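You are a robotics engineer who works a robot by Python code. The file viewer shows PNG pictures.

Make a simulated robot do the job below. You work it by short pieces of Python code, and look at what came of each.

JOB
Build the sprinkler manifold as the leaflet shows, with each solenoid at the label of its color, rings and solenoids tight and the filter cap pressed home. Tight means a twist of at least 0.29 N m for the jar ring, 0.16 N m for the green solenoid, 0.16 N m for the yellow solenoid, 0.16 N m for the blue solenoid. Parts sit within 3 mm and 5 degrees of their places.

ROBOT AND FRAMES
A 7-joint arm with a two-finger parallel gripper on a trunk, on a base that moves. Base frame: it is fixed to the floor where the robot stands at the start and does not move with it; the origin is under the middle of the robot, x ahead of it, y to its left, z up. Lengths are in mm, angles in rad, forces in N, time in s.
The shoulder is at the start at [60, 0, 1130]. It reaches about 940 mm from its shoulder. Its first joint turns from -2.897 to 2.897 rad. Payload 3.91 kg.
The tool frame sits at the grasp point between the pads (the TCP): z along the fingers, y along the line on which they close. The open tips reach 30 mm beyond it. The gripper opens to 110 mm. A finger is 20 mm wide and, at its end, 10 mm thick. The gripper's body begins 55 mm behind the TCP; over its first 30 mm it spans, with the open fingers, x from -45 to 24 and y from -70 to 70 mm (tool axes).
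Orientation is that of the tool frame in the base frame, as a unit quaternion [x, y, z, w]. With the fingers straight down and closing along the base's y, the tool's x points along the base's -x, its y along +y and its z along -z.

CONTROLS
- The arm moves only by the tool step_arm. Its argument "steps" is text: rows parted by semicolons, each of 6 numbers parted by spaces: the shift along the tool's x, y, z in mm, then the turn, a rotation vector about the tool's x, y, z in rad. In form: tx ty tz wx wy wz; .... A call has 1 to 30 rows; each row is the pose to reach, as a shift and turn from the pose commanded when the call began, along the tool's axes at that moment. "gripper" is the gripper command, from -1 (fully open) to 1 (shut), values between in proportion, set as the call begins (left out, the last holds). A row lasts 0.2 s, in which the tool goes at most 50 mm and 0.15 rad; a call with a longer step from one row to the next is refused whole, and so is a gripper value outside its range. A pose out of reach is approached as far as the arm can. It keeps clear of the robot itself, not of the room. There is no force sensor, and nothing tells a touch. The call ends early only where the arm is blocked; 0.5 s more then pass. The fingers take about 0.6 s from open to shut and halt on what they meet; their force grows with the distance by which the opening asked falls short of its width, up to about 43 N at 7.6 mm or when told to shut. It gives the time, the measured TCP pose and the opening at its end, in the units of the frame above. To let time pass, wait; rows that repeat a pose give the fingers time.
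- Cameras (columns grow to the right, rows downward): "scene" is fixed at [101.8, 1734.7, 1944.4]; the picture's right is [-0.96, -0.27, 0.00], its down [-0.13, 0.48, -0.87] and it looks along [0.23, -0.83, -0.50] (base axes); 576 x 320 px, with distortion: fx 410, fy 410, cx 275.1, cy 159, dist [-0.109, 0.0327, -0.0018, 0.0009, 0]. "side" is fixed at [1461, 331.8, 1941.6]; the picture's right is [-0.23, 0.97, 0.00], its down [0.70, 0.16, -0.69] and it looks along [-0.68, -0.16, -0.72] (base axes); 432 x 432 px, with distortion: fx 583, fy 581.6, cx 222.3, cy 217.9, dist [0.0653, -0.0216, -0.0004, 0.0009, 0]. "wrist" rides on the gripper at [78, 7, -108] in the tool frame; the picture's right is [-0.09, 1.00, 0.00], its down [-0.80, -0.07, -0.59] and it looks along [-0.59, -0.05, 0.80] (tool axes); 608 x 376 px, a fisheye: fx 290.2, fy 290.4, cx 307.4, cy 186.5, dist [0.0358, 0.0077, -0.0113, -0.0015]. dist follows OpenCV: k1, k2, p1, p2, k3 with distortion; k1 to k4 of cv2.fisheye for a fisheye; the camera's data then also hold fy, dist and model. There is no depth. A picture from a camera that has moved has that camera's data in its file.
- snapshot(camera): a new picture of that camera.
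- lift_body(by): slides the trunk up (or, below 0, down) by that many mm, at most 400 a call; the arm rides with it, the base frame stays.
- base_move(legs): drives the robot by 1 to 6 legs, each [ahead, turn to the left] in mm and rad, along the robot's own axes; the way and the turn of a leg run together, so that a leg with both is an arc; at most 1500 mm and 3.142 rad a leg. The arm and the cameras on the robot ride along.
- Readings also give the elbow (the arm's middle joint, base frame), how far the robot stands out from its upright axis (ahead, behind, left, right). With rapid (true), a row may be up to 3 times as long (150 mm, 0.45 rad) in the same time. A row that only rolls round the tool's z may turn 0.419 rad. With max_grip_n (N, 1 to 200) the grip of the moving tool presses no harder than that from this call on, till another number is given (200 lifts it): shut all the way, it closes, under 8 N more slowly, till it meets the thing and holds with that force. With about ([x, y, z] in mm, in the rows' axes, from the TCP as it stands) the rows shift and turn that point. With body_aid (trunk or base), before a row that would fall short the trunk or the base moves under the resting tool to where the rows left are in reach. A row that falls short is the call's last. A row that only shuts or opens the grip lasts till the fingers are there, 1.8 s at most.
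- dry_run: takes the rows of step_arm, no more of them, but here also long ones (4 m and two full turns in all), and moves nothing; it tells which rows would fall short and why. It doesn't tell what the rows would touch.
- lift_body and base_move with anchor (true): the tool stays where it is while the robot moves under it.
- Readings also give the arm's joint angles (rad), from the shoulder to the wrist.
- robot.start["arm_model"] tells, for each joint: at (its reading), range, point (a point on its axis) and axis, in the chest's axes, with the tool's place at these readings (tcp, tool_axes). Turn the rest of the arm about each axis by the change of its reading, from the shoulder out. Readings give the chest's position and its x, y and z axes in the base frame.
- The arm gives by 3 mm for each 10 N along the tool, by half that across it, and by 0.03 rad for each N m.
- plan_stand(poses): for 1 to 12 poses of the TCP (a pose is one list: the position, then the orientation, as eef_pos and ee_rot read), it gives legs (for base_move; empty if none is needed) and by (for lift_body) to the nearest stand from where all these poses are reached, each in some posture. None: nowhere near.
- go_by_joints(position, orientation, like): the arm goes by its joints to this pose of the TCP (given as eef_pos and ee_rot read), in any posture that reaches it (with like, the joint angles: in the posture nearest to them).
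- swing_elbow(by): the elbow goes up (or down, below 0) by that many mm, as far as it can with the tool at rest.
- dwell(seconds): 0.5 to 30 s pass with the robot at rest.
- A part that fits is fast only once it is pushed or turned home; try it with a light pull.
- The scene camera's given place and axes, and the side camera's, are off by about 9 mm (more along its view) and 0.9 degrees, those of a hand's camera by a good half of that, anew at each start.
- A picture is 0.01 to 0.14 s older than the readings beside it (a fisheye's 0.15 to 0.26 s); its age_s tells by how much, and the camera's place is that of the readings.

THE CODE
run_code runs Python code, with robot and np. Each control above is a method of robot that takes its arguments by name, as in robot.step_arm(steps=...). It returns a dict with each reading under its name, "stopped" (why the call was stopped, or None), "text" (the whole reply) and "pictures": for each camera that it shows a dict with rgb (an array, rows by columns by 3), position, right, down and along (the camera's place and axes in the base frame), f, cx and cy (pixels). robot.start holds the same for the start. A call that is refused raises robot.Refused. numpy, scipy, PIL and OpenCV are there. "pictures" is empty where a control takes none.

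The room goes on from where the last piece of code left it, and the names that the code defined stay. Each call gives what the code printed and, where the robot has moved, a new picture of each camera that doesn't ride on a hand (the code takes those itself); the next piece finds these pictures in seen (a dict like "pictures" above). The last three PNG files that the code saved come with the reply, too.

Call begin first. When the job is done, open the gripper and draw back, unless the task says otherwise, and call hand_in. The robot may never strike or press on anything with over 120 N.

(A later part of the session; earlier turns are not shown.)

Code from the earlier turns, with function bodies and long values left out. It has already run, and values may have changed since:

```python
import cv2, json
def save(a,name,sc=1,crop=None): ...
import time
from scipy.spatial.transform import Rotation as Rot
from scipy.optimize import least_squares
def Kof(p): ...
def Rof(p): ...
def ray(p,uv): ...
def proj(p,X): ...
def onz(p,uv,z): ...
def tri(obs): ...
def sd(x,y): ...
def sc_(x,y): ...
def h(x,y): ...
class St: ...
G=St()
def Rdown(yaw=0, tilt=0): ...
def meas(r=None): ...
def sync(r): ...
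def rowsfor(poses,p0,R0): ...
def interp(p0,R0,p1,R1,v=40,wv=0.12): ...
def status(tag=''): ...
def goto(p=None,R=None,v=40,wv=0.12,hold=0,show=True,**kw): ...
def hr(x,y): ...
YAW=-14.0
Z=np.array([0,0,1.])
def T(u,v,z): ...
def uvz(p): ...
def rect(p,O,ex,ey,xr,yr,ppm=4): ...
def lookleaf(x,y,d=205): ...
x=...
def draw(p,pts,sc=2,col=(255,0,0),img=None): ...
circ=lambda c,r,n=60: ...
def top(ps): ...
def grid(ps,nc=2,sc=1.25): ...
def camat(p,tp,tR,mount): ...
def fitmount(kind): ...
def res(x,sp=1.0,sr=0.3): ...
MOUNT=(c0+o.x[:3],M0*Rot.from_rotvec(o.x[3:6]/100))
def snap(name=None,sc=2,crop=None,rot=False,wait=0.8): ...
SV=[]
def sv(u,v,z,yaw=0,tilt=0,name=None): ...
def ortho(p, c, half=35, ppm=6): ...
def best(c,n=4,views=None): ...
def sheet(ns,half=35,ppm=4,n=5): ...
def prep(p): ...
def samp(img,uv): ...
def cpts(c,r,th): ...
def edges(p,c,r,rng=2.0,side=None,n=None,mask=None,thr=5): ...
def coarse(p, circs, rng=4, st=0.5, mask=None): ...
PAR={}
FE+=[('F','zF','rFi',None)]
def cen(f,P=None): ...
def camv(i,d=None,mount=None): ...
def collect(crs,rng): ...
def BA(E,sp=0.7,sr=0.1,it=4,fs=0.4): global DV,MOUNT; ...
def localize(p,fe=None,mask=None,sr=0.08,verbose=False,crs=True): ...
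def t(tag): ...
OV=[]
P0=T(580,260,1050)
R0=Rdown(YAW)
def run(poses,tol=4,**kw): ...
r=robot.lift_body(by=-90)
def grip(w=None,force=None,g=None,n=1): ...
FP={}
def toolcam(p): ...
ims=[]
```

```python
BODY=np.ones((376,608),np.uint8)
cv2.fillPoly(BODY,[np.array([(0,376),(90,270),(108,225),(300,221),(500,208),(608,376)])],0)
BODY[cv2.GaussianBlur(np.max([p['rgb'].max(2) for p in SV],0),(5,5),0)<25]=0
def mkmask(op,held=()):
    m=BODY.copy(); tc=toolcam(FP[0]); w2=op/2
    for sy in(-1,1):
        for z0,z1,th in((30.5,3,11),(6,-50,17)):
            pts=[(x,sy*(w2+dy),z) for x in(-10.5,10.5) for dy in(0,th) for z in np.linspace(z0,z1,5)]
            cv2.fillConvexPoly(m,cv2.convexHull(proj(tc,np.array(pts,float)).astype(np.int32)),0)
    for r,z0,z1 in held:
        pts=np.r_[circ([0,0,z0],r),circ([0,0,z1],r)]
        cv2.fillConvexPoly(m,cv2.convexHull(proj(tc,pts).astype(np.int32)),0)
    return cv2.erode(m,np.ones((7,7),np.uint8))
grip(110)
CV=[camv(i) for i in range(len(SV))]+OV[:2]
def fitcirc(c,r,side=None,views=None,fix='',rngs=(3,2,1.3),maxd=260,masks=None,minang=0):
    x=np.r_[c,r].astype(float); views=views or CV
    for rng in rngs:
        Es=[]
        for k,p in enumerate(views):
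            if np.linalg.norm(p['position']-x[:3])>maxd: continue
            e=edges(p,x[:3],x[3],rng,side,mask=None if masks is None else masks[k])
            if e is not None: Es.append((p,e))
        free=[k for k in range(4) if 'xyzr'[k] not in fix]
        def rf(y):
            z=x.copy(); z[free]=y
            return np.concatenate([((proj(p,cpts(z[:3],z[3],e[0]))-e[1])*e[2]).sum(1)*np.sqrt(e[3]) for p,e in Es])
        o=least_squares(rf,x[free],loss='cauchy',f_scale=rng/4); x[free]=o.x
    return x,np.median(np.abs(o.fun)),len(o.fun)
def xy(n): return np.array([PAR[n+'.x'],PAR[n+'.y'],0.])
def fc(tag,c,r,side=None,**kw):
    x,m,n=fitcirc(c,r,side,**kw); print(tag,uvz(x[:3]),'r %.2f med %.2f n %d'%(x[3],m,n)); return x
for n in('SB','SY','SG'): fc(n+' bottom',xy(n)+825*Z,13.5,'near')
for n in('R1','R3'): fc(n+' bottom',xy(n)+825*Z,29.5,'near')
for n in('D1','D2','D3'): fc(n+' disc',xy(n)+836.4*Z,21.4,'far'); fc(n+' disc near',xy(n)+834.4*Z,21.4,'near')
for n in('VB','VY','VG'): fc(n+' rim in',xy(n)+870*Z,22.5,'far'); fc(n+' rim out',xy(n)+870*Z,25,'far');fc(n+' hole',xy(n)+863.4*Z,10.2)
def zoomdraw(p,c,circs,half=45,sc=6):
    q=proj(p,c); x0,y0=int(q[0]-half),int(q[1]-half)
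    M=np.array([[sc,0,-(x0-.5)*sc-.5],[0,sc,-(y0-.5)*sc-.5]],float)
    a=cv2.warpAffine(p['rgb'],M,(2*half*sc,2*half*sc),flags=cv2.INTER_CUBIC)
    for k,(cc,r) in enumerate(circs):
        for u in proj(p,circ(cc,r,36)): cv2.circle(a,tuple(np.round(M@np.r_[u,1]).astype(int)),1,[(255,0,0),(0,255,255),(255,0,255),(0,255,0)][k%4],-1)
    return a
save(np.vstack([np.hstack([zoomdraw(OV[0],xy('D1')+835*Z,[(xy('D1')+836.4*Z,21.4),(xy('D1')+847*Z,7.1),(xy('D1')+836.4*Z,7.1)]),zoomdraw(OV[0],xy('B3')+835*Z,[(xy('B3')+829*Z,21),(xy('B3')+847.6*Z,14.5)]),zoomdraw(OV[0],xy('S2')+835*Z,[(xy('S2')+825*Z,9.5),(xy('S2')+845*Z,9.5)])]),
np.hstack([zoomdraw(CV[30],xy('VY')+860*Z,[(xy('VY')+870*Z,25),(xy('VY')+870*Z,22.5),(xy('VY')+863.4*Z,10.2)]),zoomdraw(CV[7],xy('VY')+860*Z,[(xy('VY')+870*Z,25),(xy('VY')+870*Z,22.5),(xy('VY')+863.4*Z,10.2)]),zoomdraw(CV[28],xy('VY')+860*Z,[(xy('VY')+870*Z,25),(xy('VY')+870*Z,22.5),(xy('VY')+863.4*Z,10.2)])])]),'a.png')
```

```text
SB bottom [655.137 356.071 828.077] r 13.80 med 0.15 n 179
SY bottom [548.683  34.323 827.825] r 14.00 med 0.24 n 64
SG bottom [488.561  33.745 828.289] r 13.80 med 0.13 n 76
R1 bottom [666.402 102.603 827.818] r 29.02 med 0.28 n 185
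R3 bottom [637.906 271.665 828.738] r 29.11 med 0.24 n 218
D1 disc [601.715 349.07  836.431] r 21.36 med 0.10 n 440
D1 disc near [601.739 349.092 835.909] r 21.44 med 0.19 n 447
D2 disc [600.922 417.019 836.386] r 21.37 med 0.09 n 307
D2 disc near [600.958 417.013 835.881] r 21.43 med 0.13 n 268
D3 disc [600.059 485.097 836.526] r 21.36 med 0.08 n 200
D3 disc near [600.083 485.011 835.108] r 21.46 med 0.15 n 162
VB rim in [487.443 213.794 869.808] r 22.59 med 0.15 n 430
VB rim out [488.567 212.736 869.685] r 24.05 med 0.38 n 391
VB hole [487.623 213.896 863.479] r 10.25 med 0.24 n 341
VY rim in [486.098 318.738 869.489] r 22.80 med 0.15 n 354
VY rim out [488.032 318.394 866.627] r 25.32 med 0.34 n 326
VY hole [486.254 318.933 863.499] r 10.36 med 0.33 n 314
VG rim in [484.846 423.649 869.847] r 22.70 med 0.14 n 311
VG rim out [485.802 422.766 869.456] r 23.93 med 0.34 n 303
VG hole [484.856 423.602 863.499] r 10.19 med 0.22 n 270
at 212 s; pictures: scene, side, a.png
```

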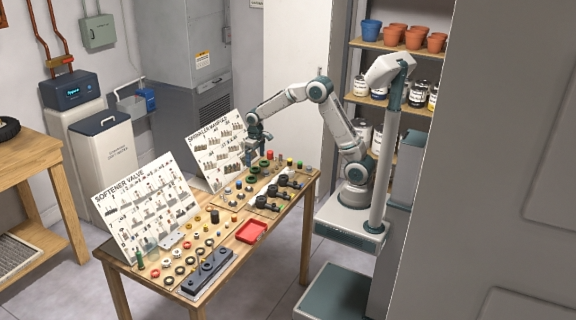

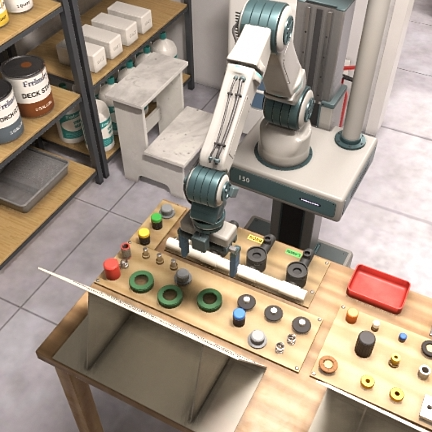

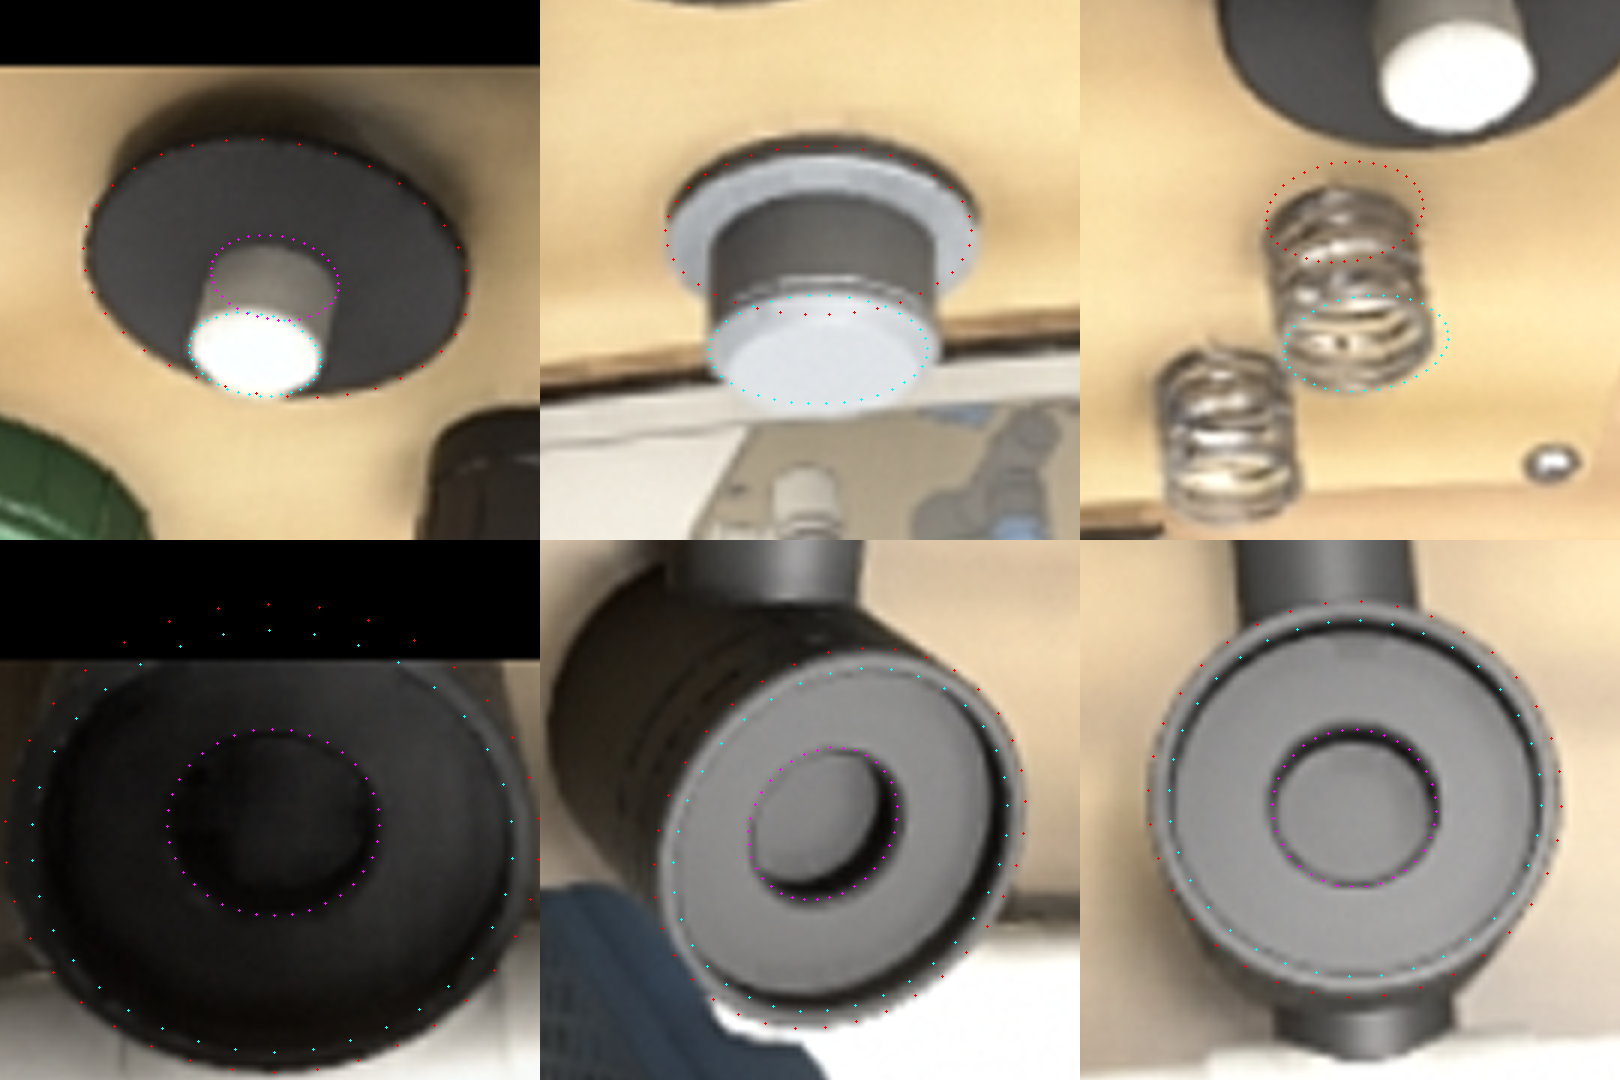

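```python
PAR.update(zV=869.8,rVi=22.7,zS0=828,rS0=13.8,zB=828,rB=21.9)
FE=[f for f in FE if f[2] not in('rVo','rBt')]+[(n,'zV','rVi','far') for n in('VB','VY','VG')]+[(n,'zS0','rS0','near') for n in('SB','SY','SG')]
for rng in(1.5,1.2,1.2): E=collect(0,rng);BA(E,sp=1.0)
print({k:round(float(v),2) for k,v in PAR.items() if '.' not in k})
for i in range(2): OV[i]=localize(OV[i],verbose=True)
CV=[camv(i) for i in range(len(SV))]+OV[:2]
for n in('B1','B2','B3'): fc(n+' top',xy(n)+848.5*Z,15,'far');fc(n+' flange',xy(n)+828*Z,22,'near')
x=fc('WS in',xy('WS')+864*Z,11,None,rngs=(4,3,2,1.3)); x2=fc('WS out',x[:3],13.5,'far')
xr=fc('RC top',xy('RC')+868*Z,17,'far',rngs=(4,3,2,1.3)); xr2=fc('RC bot',xr[:3]*[1,1,0]+828*Z,17,'near')
fc('F top',xy('F')+867*Z,10.8,'far');fc('F bot',xy('F')+828*Z,10.8,'near')
for n in('S1','S2','S3'):
    x_=fc(n+' top',xy(n)+845*Z,9.3,'far',rngs=(4,3,2,1.3)); fc(n+' bot',x_[:3]*[1,1,0]+829*Z,9.3,'near',rngs=(3,2,1.3))
cs=[(x[:3],x[3]),(x2[:3],x2[3])]
save(np.vstack([np.hstack([zoomdraw(CV[i],x[:3],cs) for i in(24,30,6)]),np.hstack([zoomdraw(CV[i],xr[:3]-15*Z,[(xr[:3],xr[3]),(xr2[:3],xr2[3])]) for i in(32,0,15)])]),'a.png')
```

```text
n 12571 med 0.18127241291144905 mount [  76.422   10.252 -109.465] [-0.036 -0.25  -0.444] sd [0.227 0.221 1.452 0.027 0.048 0.06 ]
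n 12467 med 0.1737499109615176 mount [  76.417   10.27  -109.47 ] [-0.036 -0.255 -0.444] sd [0.227 0.221 1.452 0.027 0.048 0.06 ]
n 12508 med 0.1722558193093486 mount [  76.419   10.279 -109.48 ] [-0.037 -0.257 -0.445] sd [0.227 0.221 1.452 0.027 0.048 0.06 ]
{'zD': 836.53, 'rD': 21.36, 'zDb': 847.18, 'rDb': 7.13, 'zR': 842.88, 'rRi': 16.29, 'rRo': 29.09, 'zV': 870.02, 'rVi': 22.67, 'rVo': 25.03, 'zVh': 863.54, 'rVh': 10.29, 'zS': 863.42, 'rS': 13.77, 'zP': 854.65, 'rP': 5.39, 'zp': 862.48, 'rpi': 6.33, 'rpo': 10.33, 'zF': 867.04, 'rFi': 7.96, 'rFo': 11.3, 'zB': 828.5, 'rB': 21.76, 'zBt': 847.63, 'rBt': 14.51, 'zS0': 828.28, 'rS0': 13.8}
loc [-1.701  0.065  0.732] [-0.011  0.044  0.141] n 353 med 0.18 | read [-0.423  0.763  1.9  ]
loc [-2.897  0.87   0.214] [-0.182  0.084  0.143] n 374 med 0.32 | read [-1.136  0.695  0.8  ]
B1 top [435.022  31.079 849.293] r 14.00 med 0.18 n 75
Traceback (most recent call last):
  File "code23", line 8, in <module>
    for n in('B1','B2','B3'): fc(n+' top',xy(n)+848.5*Z,15,'far');fc(n+' flange',xy(n)+828*Z,22,'near')
                                                                  ~~^^^^^^^^^^^^^^^^^^^^^^^^^^^^^^^^^^^
  File "code22", line 33, in fc
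    x,m,n=fitcirc(c,r,side,**kw); print(tag,uvz(x[:3]),'r %.2f med %.2f n %d'%(x[3],m,n)); return x
          ~~~~~~~^^^^^^^^^^^^^^^
  File "code22", line 29, in fitcirc
    o=least_squares(rf,x[free],loss='cauchy',f_scale=rng/4); x[free]=o.x
  File "code22", line 28, in rf
    return np.concatenate([((proj(p,cpts(z[:3],z[3],e[0]))-e[1])*e[2]).sum(1)*np.sqrt(e[3]) for p,e in Es])
           ~~~~~~~~~~~~~~^^^^^^^^^^^^^^^^^^^^^^^^^^^^^^^^^^^^^^^^^^^^^^^^^^^^^^^^^^^^^^^^^^^^^^^^^^^^^^^^^^
ValueError: need at least one array to concatenate
at 212 s; pictures: none, as the robot has not moved
```

```python
def fc(tag,c,r,side=None,**kw):
    try: x,m,n=fitcirc(c,r,side,**kw)
    except Exception as e: print(tag,'failed'); return np.r_[c,r]
    print(tag,uvz(x[:3]),'r %.2f med %.2f n %d'%(x[3],m,n)); return x
for n in('B1','B2','B3'): print(uvz(xy(n))); fc(n+' top',xy(n)+848.5*Z,15,'far',rngs=(2,1.5,1.2));fc(n+' flange',xy(n)+828.5*Z,21.8,'near',rngs=(1.5,1.2))
x=fc('WS in',xy('WS')+864*Z,11,None,rngs=(4,3,2,1.3)); x2=fc('WS out',x[:3],13.5,'far')
xr=fc('RC top',xy('RC')+868*Z,17,'far',rngs=(4,3,2,1.3)); xr2=fc('RC bot',xr[:3]*[1,1,0]+828*Z,17,'near')
fc('F top',xy('F')+867*Z,10.8,'far');fc('F bot',xy('F')+828*Z,10.8,'near')
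for n in('S1','S2','S3'):
    x_=fc(n+' top',xy(n)+845*Z,9.3,'far',rngs=(4,3,2,1.3)); fc(n+' bot',x_[:3]*[1,1,0]+829*Z,9.3,'near',rngs=(3,2,1.3))
cs=[(x[:3],x[3]),(x2[:3],x2[3])]
save(np.vstack([np.hstack([zoomdraw(CV[i],x[:3],cs) for i in(24,30,6)]),np.hstack([zoomdraw(CV[i],xr[:3]-15*Z,[(xr[:3],xr[3]),(xr2[:3],xr2[3])]) for i in(32,0,15)])]),'a.png')
```

```text
[436.072  31.3     0.   ]
B1 top [436.342  31.338 849.004] r 15.22 med 0.11 n 79
B1 flange failed
[606.613 181.123   0.   ]
B2 top [606.585 181.19  847.787] r 15.52 med 0.17 n 285
B2 flange [606.534 181.09  828.975] r 21.82 med 0.16 n 385
[679.217 413.477   0.   ]
B3 top [678.898 413.376 849.603] r 15.24 med 0.21 n 114
B3 flange [679.408 413.466 828.28 ] r 21.75 med 0.17 n 180
WS in [488.321 126.859 862.364] r 13.12 med 0.40 n 239
WS out [488.043 126.816 862.563] r 13.02 med 0.37 n 148
RC top [674.678  26.419 871.279] r 17.19 med 0.29 n 83
RC bot [675.197  26.329 828.175] r 17.70 med 0.22 n 84
F top [611.606  22.33  866.865] r 10.88 med 0.27 n 85
F bot [611.714  22.321 827.431] r 10.89 med 0.19 n 81
S1 top [639.815  34.814 845.381] r 8.39 med 0.24 n 81
S1 bot [640.546  34.964 827.777] r 8.57 med 0.57 n 62
S2 top [646.077 479.894 846.182] r 8.02 med 0.27 n 78
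S2 bot [646.328 479.829 828.099] r 9.21 med 0.13 n 60
S3 top [677.084 466.544 845.381] r 8.26 med 0.25 n 63
S3 bot [678.132 466.078 826.834] r 8.50 med 0.24 n 59
at 212 s; pictures: a.png
```

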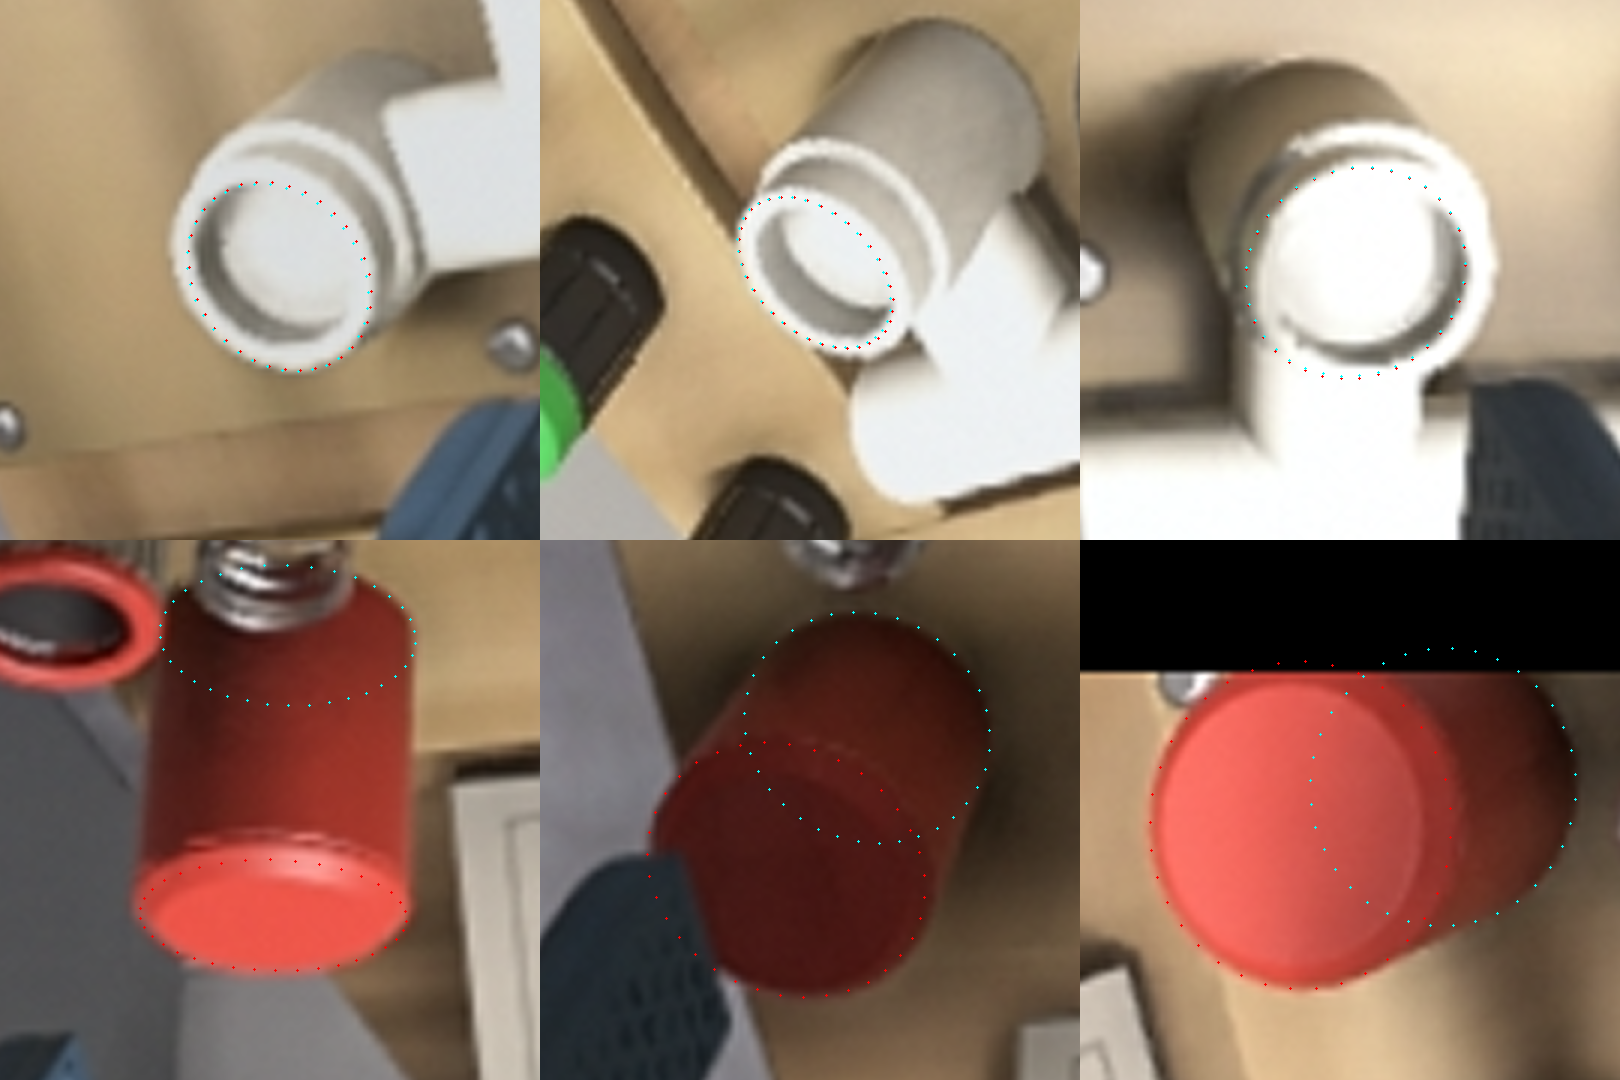

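```python
def setxy(n,x): PAR[n+'.x'],PAR[n+'.y']=float(x[0]),float(x[1])
setxy('RC',T(675.0,26.35,0)); setxy('S1',T(640.1,34.85,0)); setxy('S2',T(646.2,479.85,0)); setxy('S3',T(677.5,466.3,0)); setxy('B1',T(436.3,31.3,0))
PAR.update(zBt=848.5,rBt=15.35,zRC0=828.2,rRC=17.7)
FE+=[(n,'zBt','rBt','far') for n in('B1','B2','B3')]+[('RC','zRC0','rRC','near')]
G.held=[]; G.d=np.zeros(3); ZS=975
def drop_feat(n):
    global FE
    FE=[f for f in FE if f[0]!=n]
def look(verbose=False,wait=0.7,excl=()):
    p=snap(wait=wait); m=mkmask(p['open'],G.held); p['mask']=m
    q=localize(p,[f for f in FE if f[0] not in excl],m,verbose=verbose)
    dr=q['true']-p['tcp']
    if np.linalg.norm(dr)>3.2 or q['med']>0.45: print('  ! vision vs reading',uvz(dr),'med %.2f n %d'%(q['med'],q['n']))
    G.d=q['d'][:3].copy(); G.q=q; return q
def servo(t,tol=0.3,ztol=0.7,tries=6,v=8,excl=(),verbose=True):
    t=np.array(t,float)
    for k in range(tries):
        goto(t-G.d,v=v,show=False); q=look(excl=excl); e=q['true']-t
        if np.hypot(e[0],e[1])<tol and abs(e[2])<ztol: break
    if verbose: print('servo',uvz(t),'err',uvz(e),'tries',k+1,'n',q['n'],'med %.2f'%q['med'])
    return q
def up(z=ZS,v=25):
    if G.p[2]<z: goto([G.p[0],G.p[1],z],v=v,show=False)
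def over(c,yaw=0,z=ZS):
    up(z); goto([c[0],c[1],max(z,G.p[2])],Rdown(YAW+yaw),show=False); G.d=np.zeros(3)
def view(q,name,circs=(),half=70,sc=6,c=None):
    c=q['true']-30*Z if c is None else c
    a=zoomdraw(q,c,circs,half,sc)
    if name: save(a,name)
    return a
c=xy('D2'); over(c); grip(36)
goto(c+890*Z,v=25,show=False); look(True)
q=servo(c+871*Z,v=5)
view(q,'a.png',[(c+836.5*Z,21.36),(c+847.2*Z,7.1)])
```

```text
loc [-1.203  0.752  2.449] [ 0.051  0.024 -0.047] n 279 med 0.14 | read [0.313 0.072 2.8  ]
note: off by [-3.414  1.967  1.024] deg 0.2
servo [600.93  417.073 871.   ] err [-0.37  -0.414  0.043] tries 6 n 269 med 0.20
at 224 s; pictures: scene, side, a.png
```

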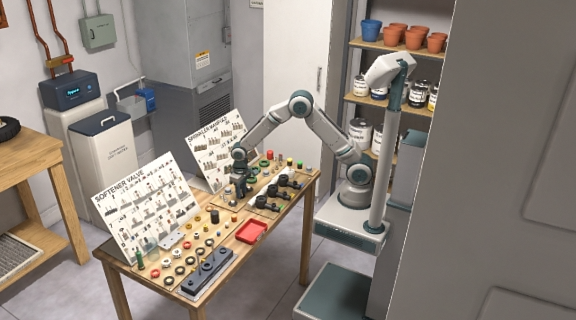

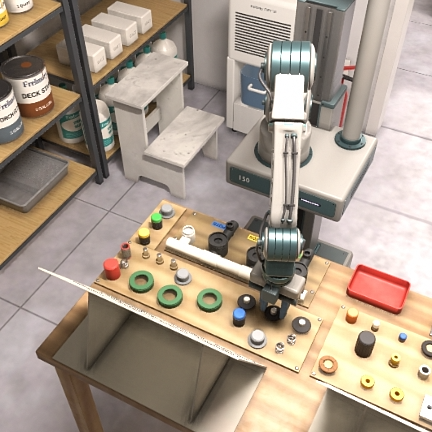

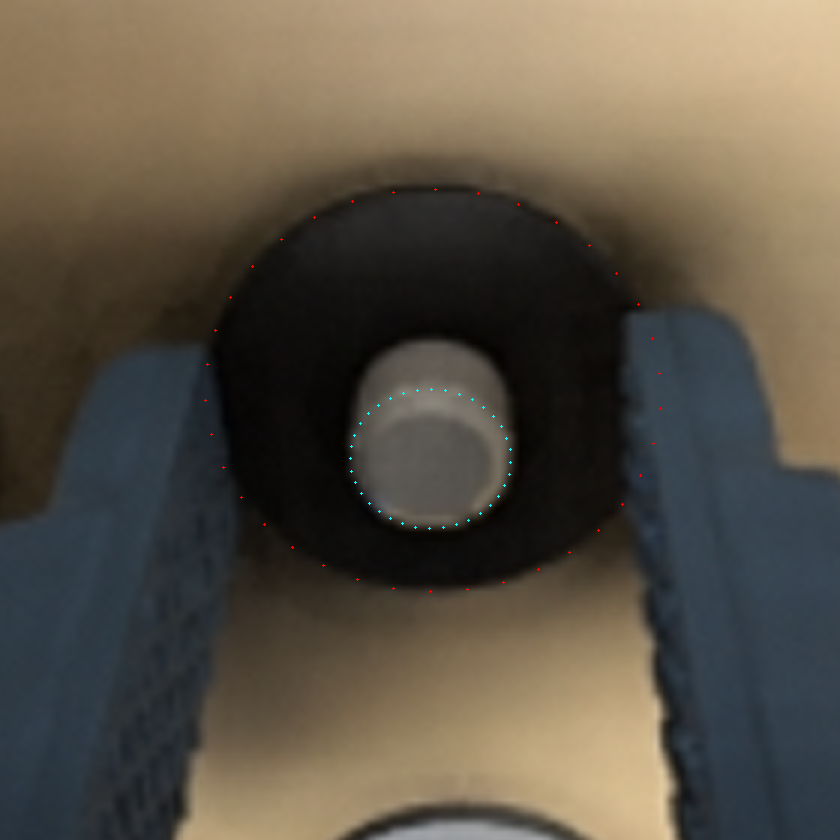

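```python
def test(dz,n,v,gain,z0=915):
    goto(c+z0*Z,v=20,show=False); look(); out=[]; t=c+z0*Z; d0=G.d.copy(); dprev=G.d.copy()
    for k in range(n):
        t=t-dz*Z; goto(t-d0,v=v,show=False); q=look(); out.append(np.r_[uvz(q['true']-t),uvz(G.d-dprev)]); dprev=G.d.copy(); d0=d0+gain*(G.d-d0)
    out=np.array(out); print('dz',dz,'v',v,'gain',gain,'rms err',np.sqrt((out[:,:3]**2).mean(0)),'rms change',np.sqrt((out[:,3:]**2).mean(0))); print(out[:,3:].T)
test(3,12,8,0);test(3,12,8,1);test(1,12,8,1);test(6,6,8,1);test(6,6,2,1)
```

```text
dz 3 v 8 gain 0 rms err [0.392 0.702 0.372] rms change [0.288 0.212 0.327]
[[ 0.248  0.077  0.094  0.025  0.09  -0.513  0.093  0.006 -0.76   0.033  0.234  0.093]
 [ 0.36   0.057  0.145  0.095  0.155 -0.177  0.13   0.101 -0.402  0.124  0.331  0.09 ]
 [ 0.333 -0.133 -0.119 -0.117  0.823 -0.303 -0.158 -0.059 -0.161 -0.103  0.528 -0.107]]
dz 3 v 8 gain 1 rms err [0.561 0.562 0.308] rms change [0.561 0.562 0.308]
[[ 1.205  0.289 -0.113 -0.067 -0.17  -0.651  0.766  0.413 -0.37   0.578 -0.731  0.089]
 [ 0.163  0.328  0.329  0.419 -0.701  0.28   0.006  0.008 -0.349  0.309  0.824 -1.38 ]
 [ 0.167 -0.664  0.549  0.419  0.008 -0.148 -0.195 -0.101 -0.239  0.092  0.007  0.246]]
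dz 1 v 8 gain 1 rms err [0.396 0.358 0.327] rms change [0.396 0.358 0.327]
[[ 0.107  0.124 -0.211 -0.623  0.795 -0.035 -0.424  0.282  0.279  0.371 -0.433 -0.35 ]
 [ 0.3    0.491 -0.72   0.284  0.022 -0.383  0.627 -0.027  0.096  0.186 -0.158 -0.048]
 [ 0.203  0.104 -0.043 -0.172 -0.25  -0.334  0.494  0.121  0.002 -0.151  0.755 -0.42 ]]
dz 6 v 8 gain 1 rms err [0.457 0.484 0.428] rms change [0.457 0.484 0.428]
[[ 0.464 -0.615  0.333 -0.296 -0.676  0.076]
 [-0.617 -0.328  0.272 -0.59   0.475 -0.522]
 [-0.159 -0.171  0.682 -0.525  0.282  0.476]]
dz 6 v 2 gain 1 rms err [0.431 0.499 0.663] rms change [0.431 0.499 0.663]
[[ 0.025  0.215 -0.386 -0.411  0.697 -0.514]
 [-0.813  0.564  0.375 -0.463  0.396  0.048]
 [-0.49  -0.955  1.031 -0.196  0.218 -0.582]]
at 294 s; pictures: scene, side
```

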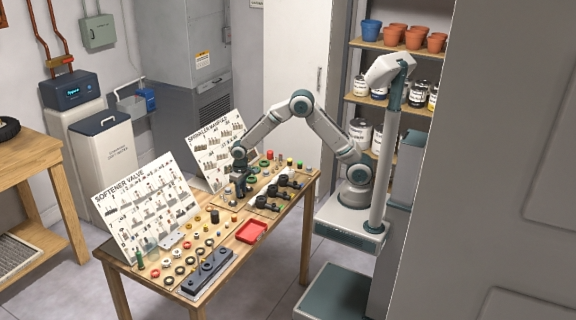

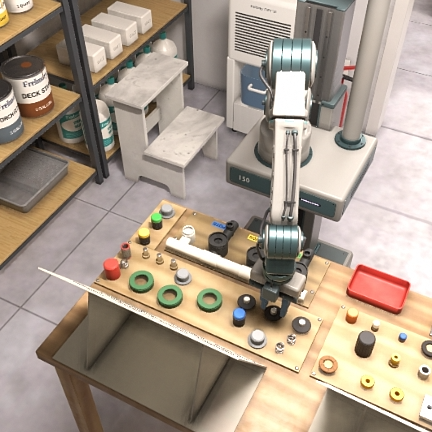

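```python
def servo(t,tol=0.35,ztol=0.7,tries=14,v=8,excl=(),verbose=True,gain=0.8):
    t=np.array(t,float); d=G.d.copy()
    for k in range(tries):
        goto(t-d,v=v,show=False); q=look(excl=excl); e=q['true']-t
        if np.hypot(e[0],e[1])<tol and abs(e[2])<ztol: break
        d=d+(1 if k==0 or np.linalg.norm(e)>1.5 else gain)*(G.d-d)
    if verbose: print('servo',uvz(t),'err',uvz(e),'tries',k+1,'n',q['n'],'med %.2f'%q['med'])
    return q
def fitheld(q,circs,x0=(0,0,0),free='xy',rngs=(3,2,1.3)):
    # circs: (tool z, r, side); returns offset of the held part in the tool frame
    tc=toolcam(q); m=mkmask(q['open']); x=np.array(x0,float); fi=['xyz'.index(k) for k in free]
    for rng in rngs:
        Es=[(z,r,edges(tc,x+[0,0,z],r,rng,sd_,mask=m,thr=3)) for z,r,sd_ in circs]; Es=[e for e in Es if e[2] is not None]
        def rf(y):
            o=x.copy(); o[fi]=y
            return np.concatenate([((proj(tc,cpts(o+[0,0,z],r,e[0]))-e[1])*e[2]).sum(1)*np.sqrt(e[3]) for z,r,e in Es])
        o=least_squares(rf,x[fi],loss='cauchy',f_scale=rng/4); x[fi]=o.x
    print('held',x,'med %.2f n %d'%(np.median(np.abs(o.fun)),len(o.fun)))
    return x
def viewheld(q,x,circs,name=None,half=70,sc=6):
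    a=zoomdraw(toolcam(q),np.array([0,0,32.]),[(x+[0,0,z],r) for z,r,_ in circs],half,sc)
    if name: save(a,name)
    return a
q=servo(c+871*Z,v=5); zt=q['true'][2]
print('open',grip(g=1,force=15,n=2)); drop_feat('D2')
HC=[(zt-836.5,21.36,None)]; G.held=[(22,zt-848,zt-828)]
q1=look(True); x1=fitheld(q1,HC)
goto(G.p+25*Z,v=6,show=False); q2=look(True); x2=fitheld(q2,HC); fitheld(q2,HC,free='xyz'); print(q2['open'])
save(np.hstack([viewheld(q1,x1,HC),viewheld(q2,x2,HC)]),'a.png')
```

```text
servo [600.93  417.073 871.   ] err [-0.196 -0.16  -0.441] tries 10 n 268 med 0.22
open 13.1
loc [-1.058 -0.822  2.135] [-0.025  0.058 -0.06 ] n 256 med 0.19 | read [-0.346  0.173  2.089]
held [ 0.353 -0.202  0.   ] med 0.15 n 34
loc [-0.84  -0.007  2.454] [ 0.041  0.044 -0.02 ] n 225 med 0.15 | read [0.819 1.7   2.089]
held [ 0.32  -0.245  0.   ] med 0.21 n 34
held [ 0.197 -0.243  0.251] med 0.22 n 34
13.1
at 311 s; pictures: scene, side, a.png
```

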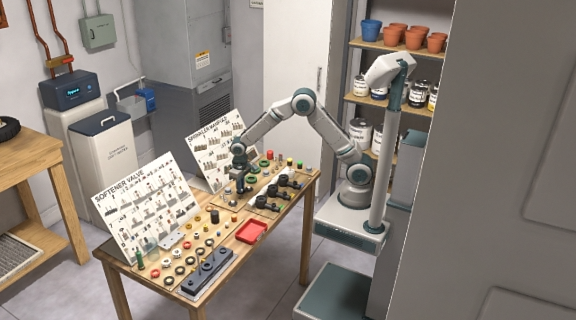

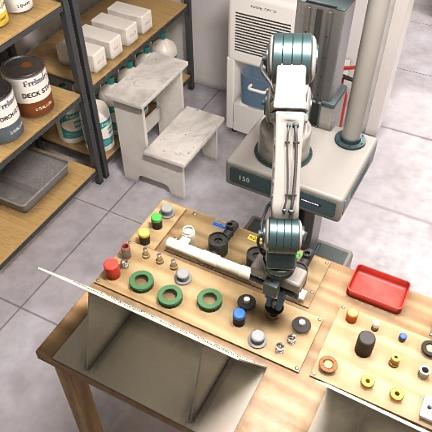

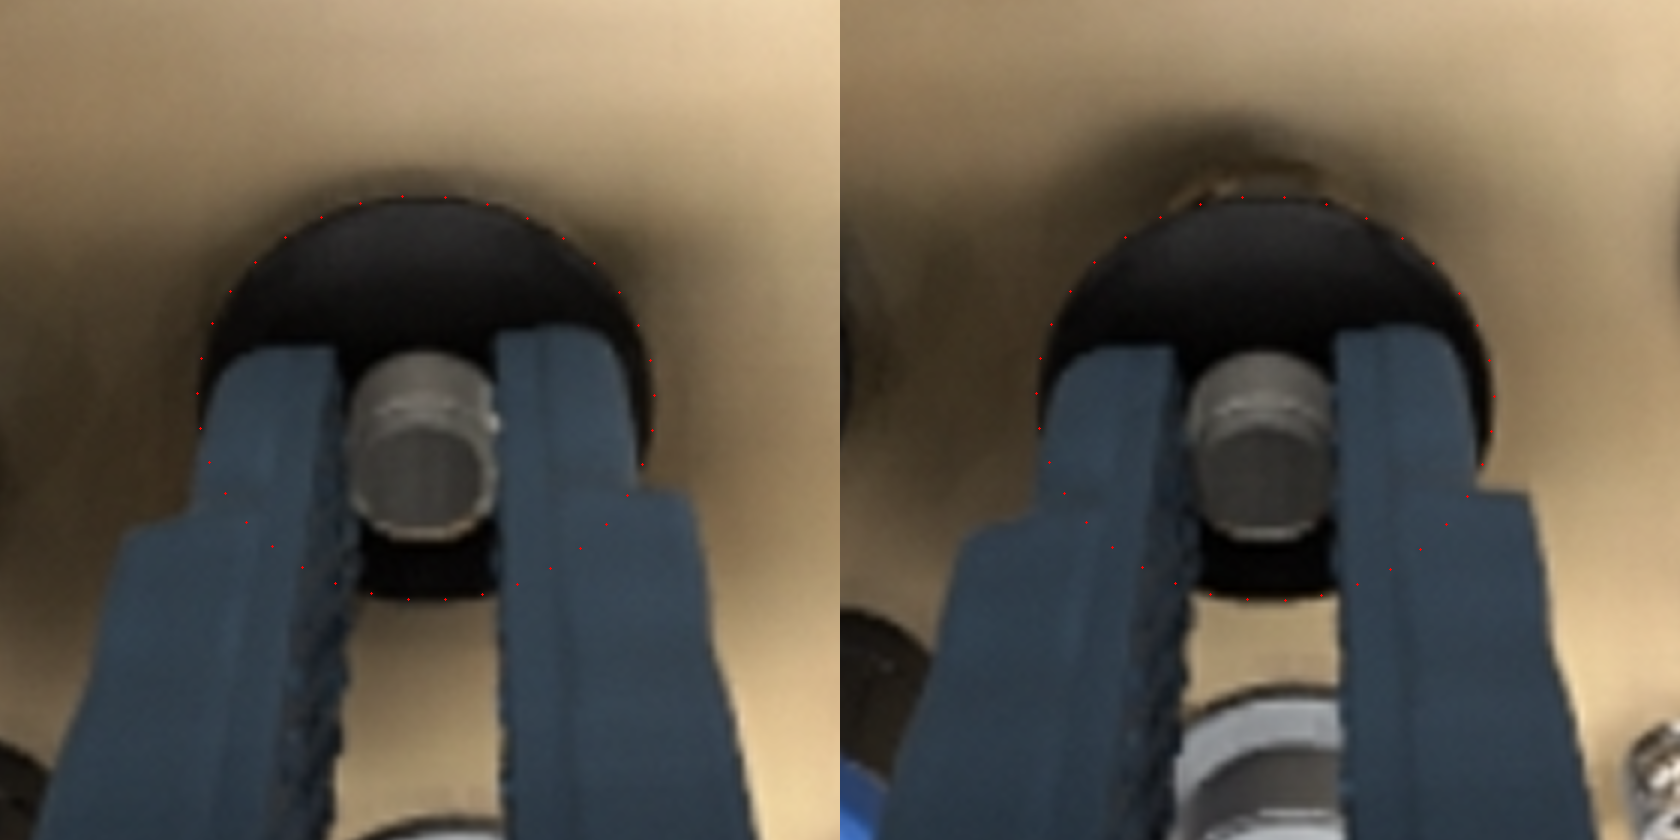

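```python
def tcpfor(c,x,ztool,zw):
    # TCP place that puts the held part's circle (tool z = ztool, offset x) at world c, height zw
    return np.r_[c[:2],zw]-G.R.apply(np.array(x)+[0,0,ztool])
c=xy('VY'); over(c); goto(c+925*Z,v=20,show=False); look(True)
x=fitheld(G.q,HC)
q=servo(tcpfor(c,x2,HC[0][0],875.5),v=5)
view(q,'a.png',[(c+870*Z,22.67),(c+870*Z,25)])
save(q['rgb'],'b.png',2)
```

```text
loc [-0.793 -0.961  2.015] [0.096 0.031 0.036] n 268 med 0.19 | read [-0.875  0.063  2.8  ]
held [ 0.393 -0.414  0.   ] med 0.20 n 31
  ! vision vs reading [-0.309  1.354 -1.3  ] med 0.46 n 229
  ! vision vs reading [-0.72   1.609 -2.968] med 0.44 n 226
servo [486.371 319.027 909.559] err [0.212 0.272 0.161] tries 13 n 259 med 0.19
at 331 s; pictures: scene, side, a.png, b.png
```

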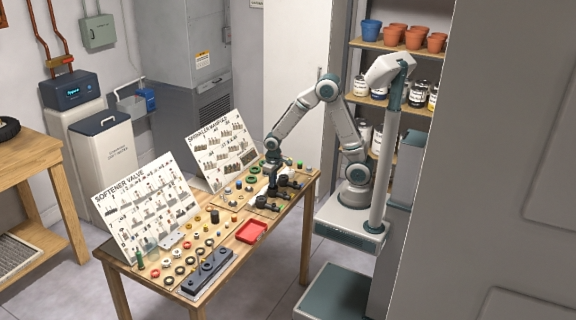

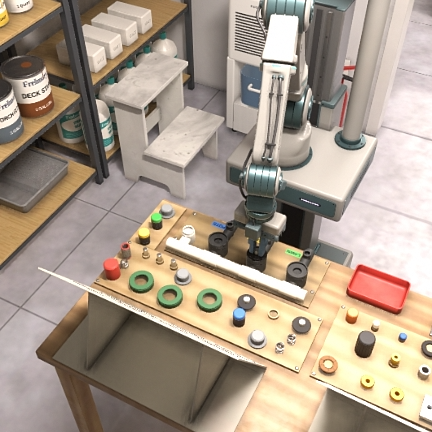

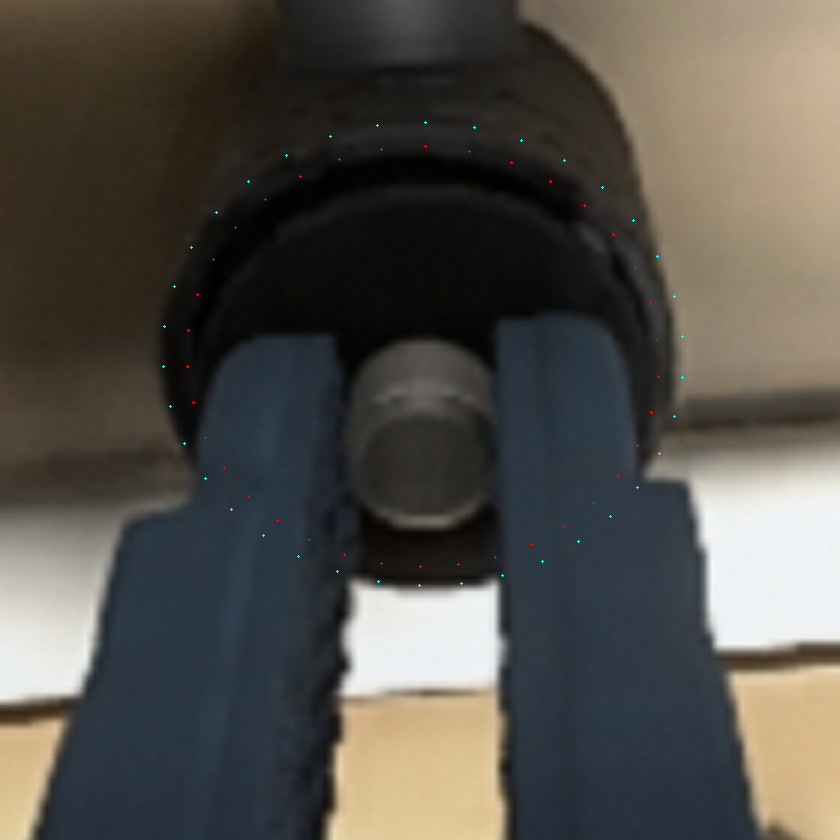

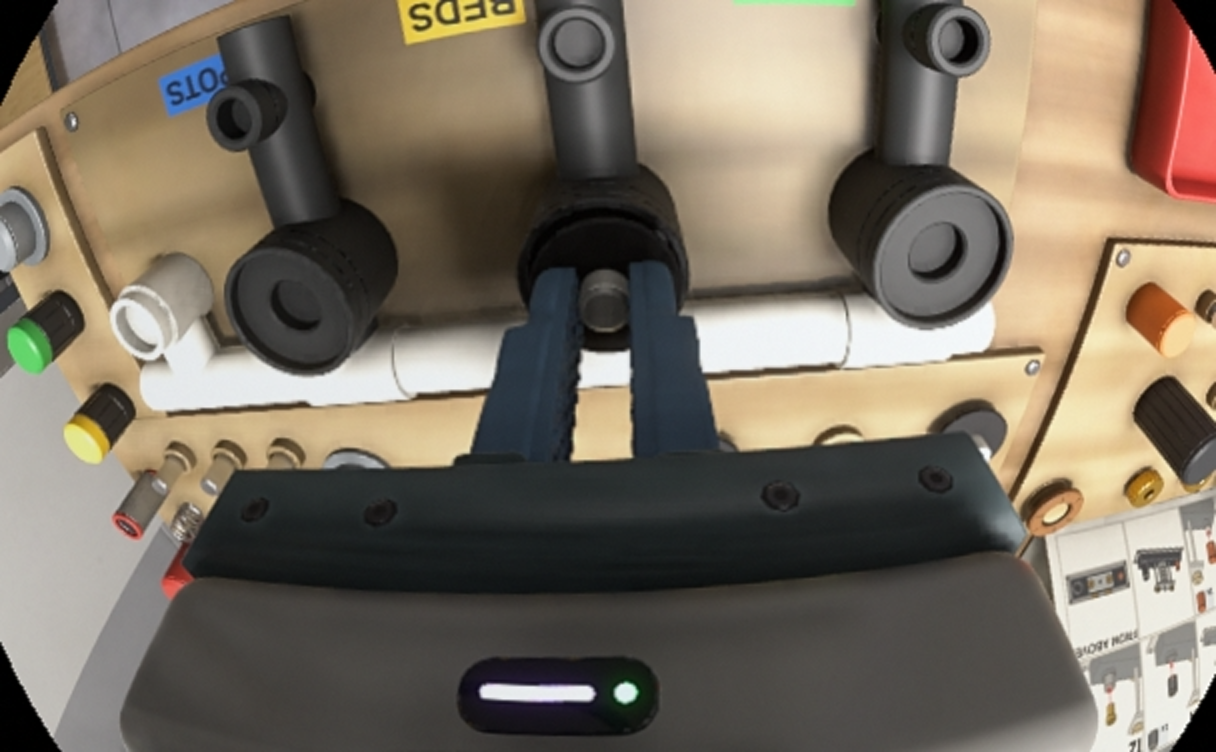

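```python
for n in('VB','VY','VG'): fc(n+' bot',xy(n)+828*Z,25,'near',rngs=(3,2,1.3))
_loc0=localize
def localize(p,fe=None,mask=None,sr=0.08,verbose=False,starts=None):
    fe=fe or FE; prep(p)
    cam=lambda d:camat(p,p['cmd']+d[:3],Rot.from_rotvec(np.radians(d[3:]))*p['cmdR'],MOUNT)
    dr=np.r_[p['tcp']-p['cmd'],0,0,0]; rr=np.degrees((p['Rt']*p['cmdR'].inv()).as_rotvec())
    mu=np.zeros(6); mu[:3]=dr[:3]; srv=np.array([sr]*3)
    if np.linalg.norm(rr)>0.6: mu[3:]=rr; srv[:]=0.3
    q=cam(mu)
    vis=[f for f in fe if 10<proj(q,cen(f))[0]<600 and -15<proj(q,cen(f))[1]<230 and np.linalg.norm(cen(f)-q['position'])<300]
    S=[mu.copy(),np.r_[G.d,mu[3:]]]
    sh,_=coarse(q,[(cen(f),PAR[f[2]],f[3]) for f in vis],2.5,.5,mask)
    if sh is not None: S.append(mu-np.r_[sh,0,0,0])
    S+=[mu+[0,0,1.2,0,0,0],mu-[0,0,1.2,0,0,0]]
    res=[]
    for d in S:
        for rng,fs in((2.2,1.2),(1.6,.6),(1.2,.4)):
            q=cam(d); Es=[(f,edges(q,cen(f),PAR[f[2]],rng,f[3],mask=mask)) for f in vis]; Es=[x for x in Es if x[1] is not None]
            X=np.vstack([cpts(cen(f),PAR[f[2]],e[0]) for f,e in Es]); uv=np.vstack([e[1] for _,e in Es]); nn=np.vstack([e[2] for _,e in Es]); w0=np.concatenate([e[3] for _,e in Es])
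            rf=lambda d:((proj(cam(d),X)-uv)*nn).sum(1)
            for _ in range(3):
                r0=rf(d); J=np.stack([(rf(d+1e-3*np.eye(6)[k])-r0)/1e-3 for k in range(6)],1); w=w0/(1+(r0/fs)**2)/.36
                pr=np.r_[[1/4]*3,1/srv**2]; H=J.T@(J*w[:,None])+np.diag(pr); d=d-np.linalg.solve(H,J.T@(w*r0)+pr*(d-mu))
        res.append(((w0/(1+(r0/.35)**2)).sum(),d,np.median(np.abs(r0)),len(r0),np.sqrt(np.diag(np.linalg.inv(H)))[:3]))
    sc,d,med,n,sd=max(res,key=lambda a:a[0])
    q=cam(d); q['d']=d; q['true']=p['cmd']+d[:3]; q['med']=med; q['n']=n; q['sd']=sd
    if verbose: print('loc',uvz(d[:3]),uvz(d[3:]),'n',n,'med %.2f'%med,'| read',uvz(dr[:3]),'sd',sd.round(2))
    return q
def descend(t,step=2.0,stopz=1.5,held=None,excl=(),lat=1.3):
    # straight down toward true height t[2]; report the deviation after each step
    t=np.array(t,float); d0=G.d.copy(); q=G.q
    while True:
        rem=(G.p+d0)[2]-t[2]
        if rem<0.05: break
        goto(G.p-min(step,rem)*Z,show=False); q=look(excl=excl); e=q['true']-t
        print('  z %.2f'%q['true'][2],'exy',uvz(e)[:2],'lag %.2f'%(G.d[2]-d0[2]),'rot',uvz(q['d'][3:]),'med %.2f'%q['med'],end=' ' if held else '\n')
        if held: fitheld(q,held)
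        if G.d[2]-d0[2]>stopz: print('  contact'); break
        if np.hypot(e[0],e[1])>lat: print('  off line'); break
    return q
t0=time.time();look(True);print(time.time()-t0)
q=descend(tcpfor(c,x2,HC[0][0],866.3),held=None)
view(q,'a.png',[(c+870*Z,22.67),(c+866*Z,21.36)])
```

```text
VB bot [487.318 213.597 826.519] r 25.12 med 0.22 n 163
VY bot [486.145 318.544 826.166] r 24.89 med 0.18 n 140
VG bot [484.759 423.9   826.678] r 25.25 med 0.16 n 135
loc [-1.04  -0.519  1.519] [0.119 0.04  0.045] n 261 med 0.20 | read [-1.27  -0.665  1.593] sd [0.08 0.09 0.07]
2.7746291160583496
  z 907.98 exy [0.278 0.4  ] lag 0.26 rot [0.108 0.04  0.047] med 0.24
  z 906.24 exy [-0.249  0.28 ] lag 0.51 rot [0.116 0.054 0.044] med 0.19
  z 904.19 exy [-0.251  0.304] lag 0.47 rot [0.094 0.04  0.034] med 0.26
  z 903.12 exy [-0.128  0.152] lag 1.39 rot [0.078 0.068 0.048] med 0.23
  z 901.60 exy [-0.081  0.069] lag 1.24 rot [0.124 0.05  0.044] med 0.22
at 338 s; pictures: scene, side, a.png
```

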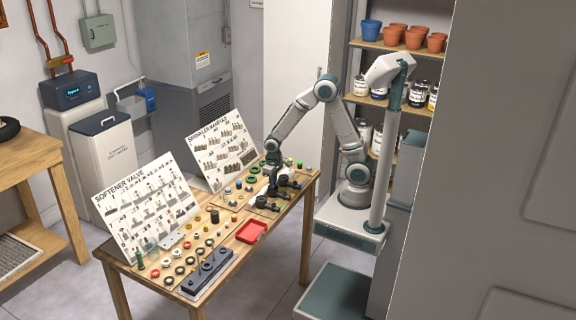

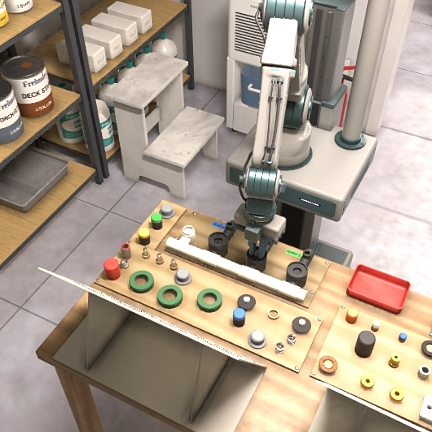

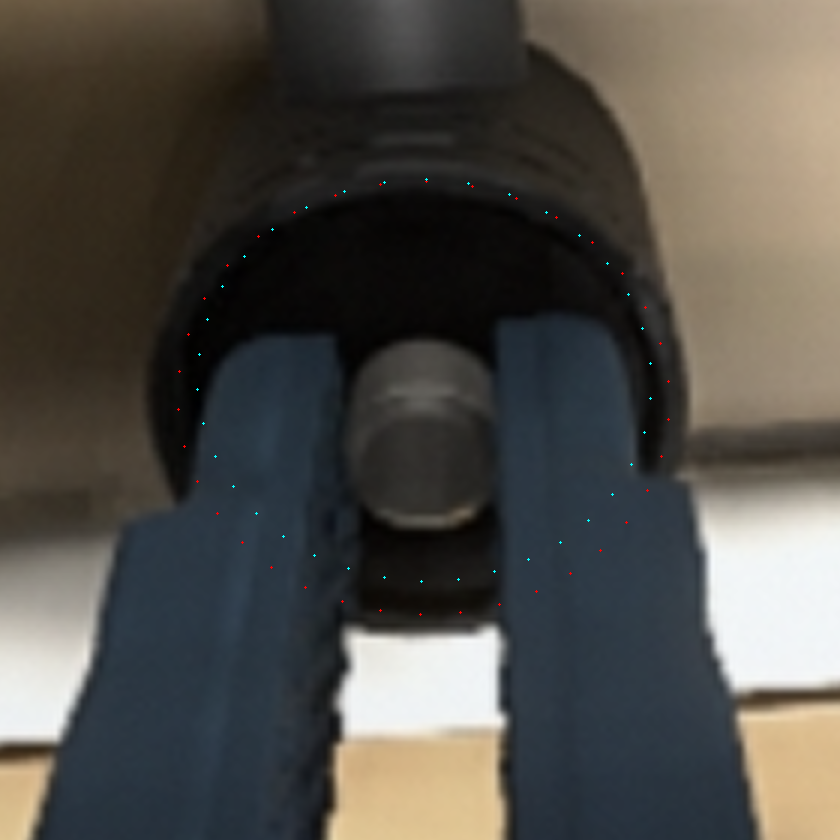

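```python
PAR.update(zV0=826.5,rV0=25.1); FE+=[(n,'zV0','rV0','near') for n in('VB','VY','VG')]
HB=[(zt-847.2,7.13,'far')]
fitheld(q,HB); fitheld(q2,HB)
q=look(True)
q=descend(tcpfor(c,x2,HC[0][0],864.5),step=1.0,held=HB)
```

```text
held [-0.226 -0.069  0.   ] med 0.18 n 5
held [-0.255 -0.082  0.   ] med 0.18 n 5
loc [-1.335 -0.605  2.755] [0.115 0.052 0.036] n 334 med 0.23 | read [-2.047 -0.859  2.36 ] sd [0.07 0.08 0.06]
note: off by [-2.047 -0.859  3.36 ] deg 0.2
  z 901.54 exy [-0.067  0.203] lag 0.94 rot [0.11  0.048 0.05 ] med 0.22 held [-0.23  -0.161  0.   ] med 0.18 n 5
note: off by [-2.047 -0.859  4.36 ] deg 0.2
  z 901.53 exy [-0.078  0.187] lag 1.94 rot [0.11  0.042 0.054] med 0.23 held [-0.238 -0.097  0.   ] med 0.18 n 5
  contact
at 341 s; pictures: scene, side
```

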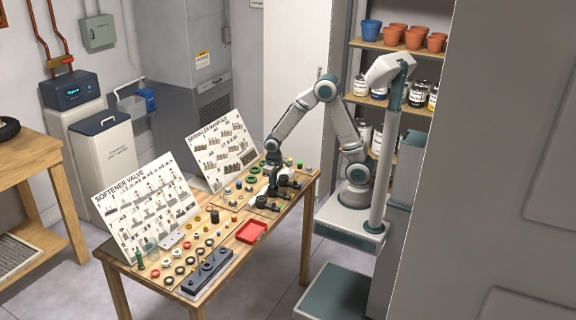

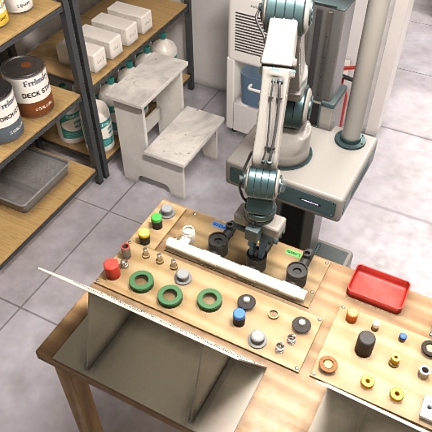

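```python
goto(G.p+1.5*Z,show=False); print(grip(24,n=2)); G.held=[]
FE=[f for f in FE if not(f[0]=='VY' and f[2]=='rVh')]
goto(G.p+30*Z,v=8,show=False); grip(60)
def inspect(c,offs=((0,-95,0),(45,0,0)),z=945):
    qs=[]
    for du,dv,yaw in offs:
        goto(np.r_[c[:2],z]+T(du,dv,0),Rdown(YAW+yaw),show=False); G.d=np.zeros(3); qs.append(look())
    return qs
qs=inspect(c)
ms=[q['mask'] for q in qs]
xd=fc('disc',c+867.5*Z,21.36,'far',views=qs,masks=ms,fix='r',rngs=(2,1.3)); xb=fc('boss',c+878.2*Z,7.13,'far',views=qs,masks=ms,fix='r',rngs=(2,1.3)); print(uvz(c))
save(np.hstack([view(q,None,[(c+867.5*Z,21.36),(xb[:3],7.13)],half=50,sc=7,c=c+868*Z) for q in qs]),'a.png')
```

```text
23.9
disc [485.913 318.724 868.426] r 21.36 med 0.19 n 77
boss [486.349 319.502 877.96 ] r 7.13 med 0.09 n 28
[486.051 318.782   0.   ]
at 348 s; pictures: scene, side, a.png
```

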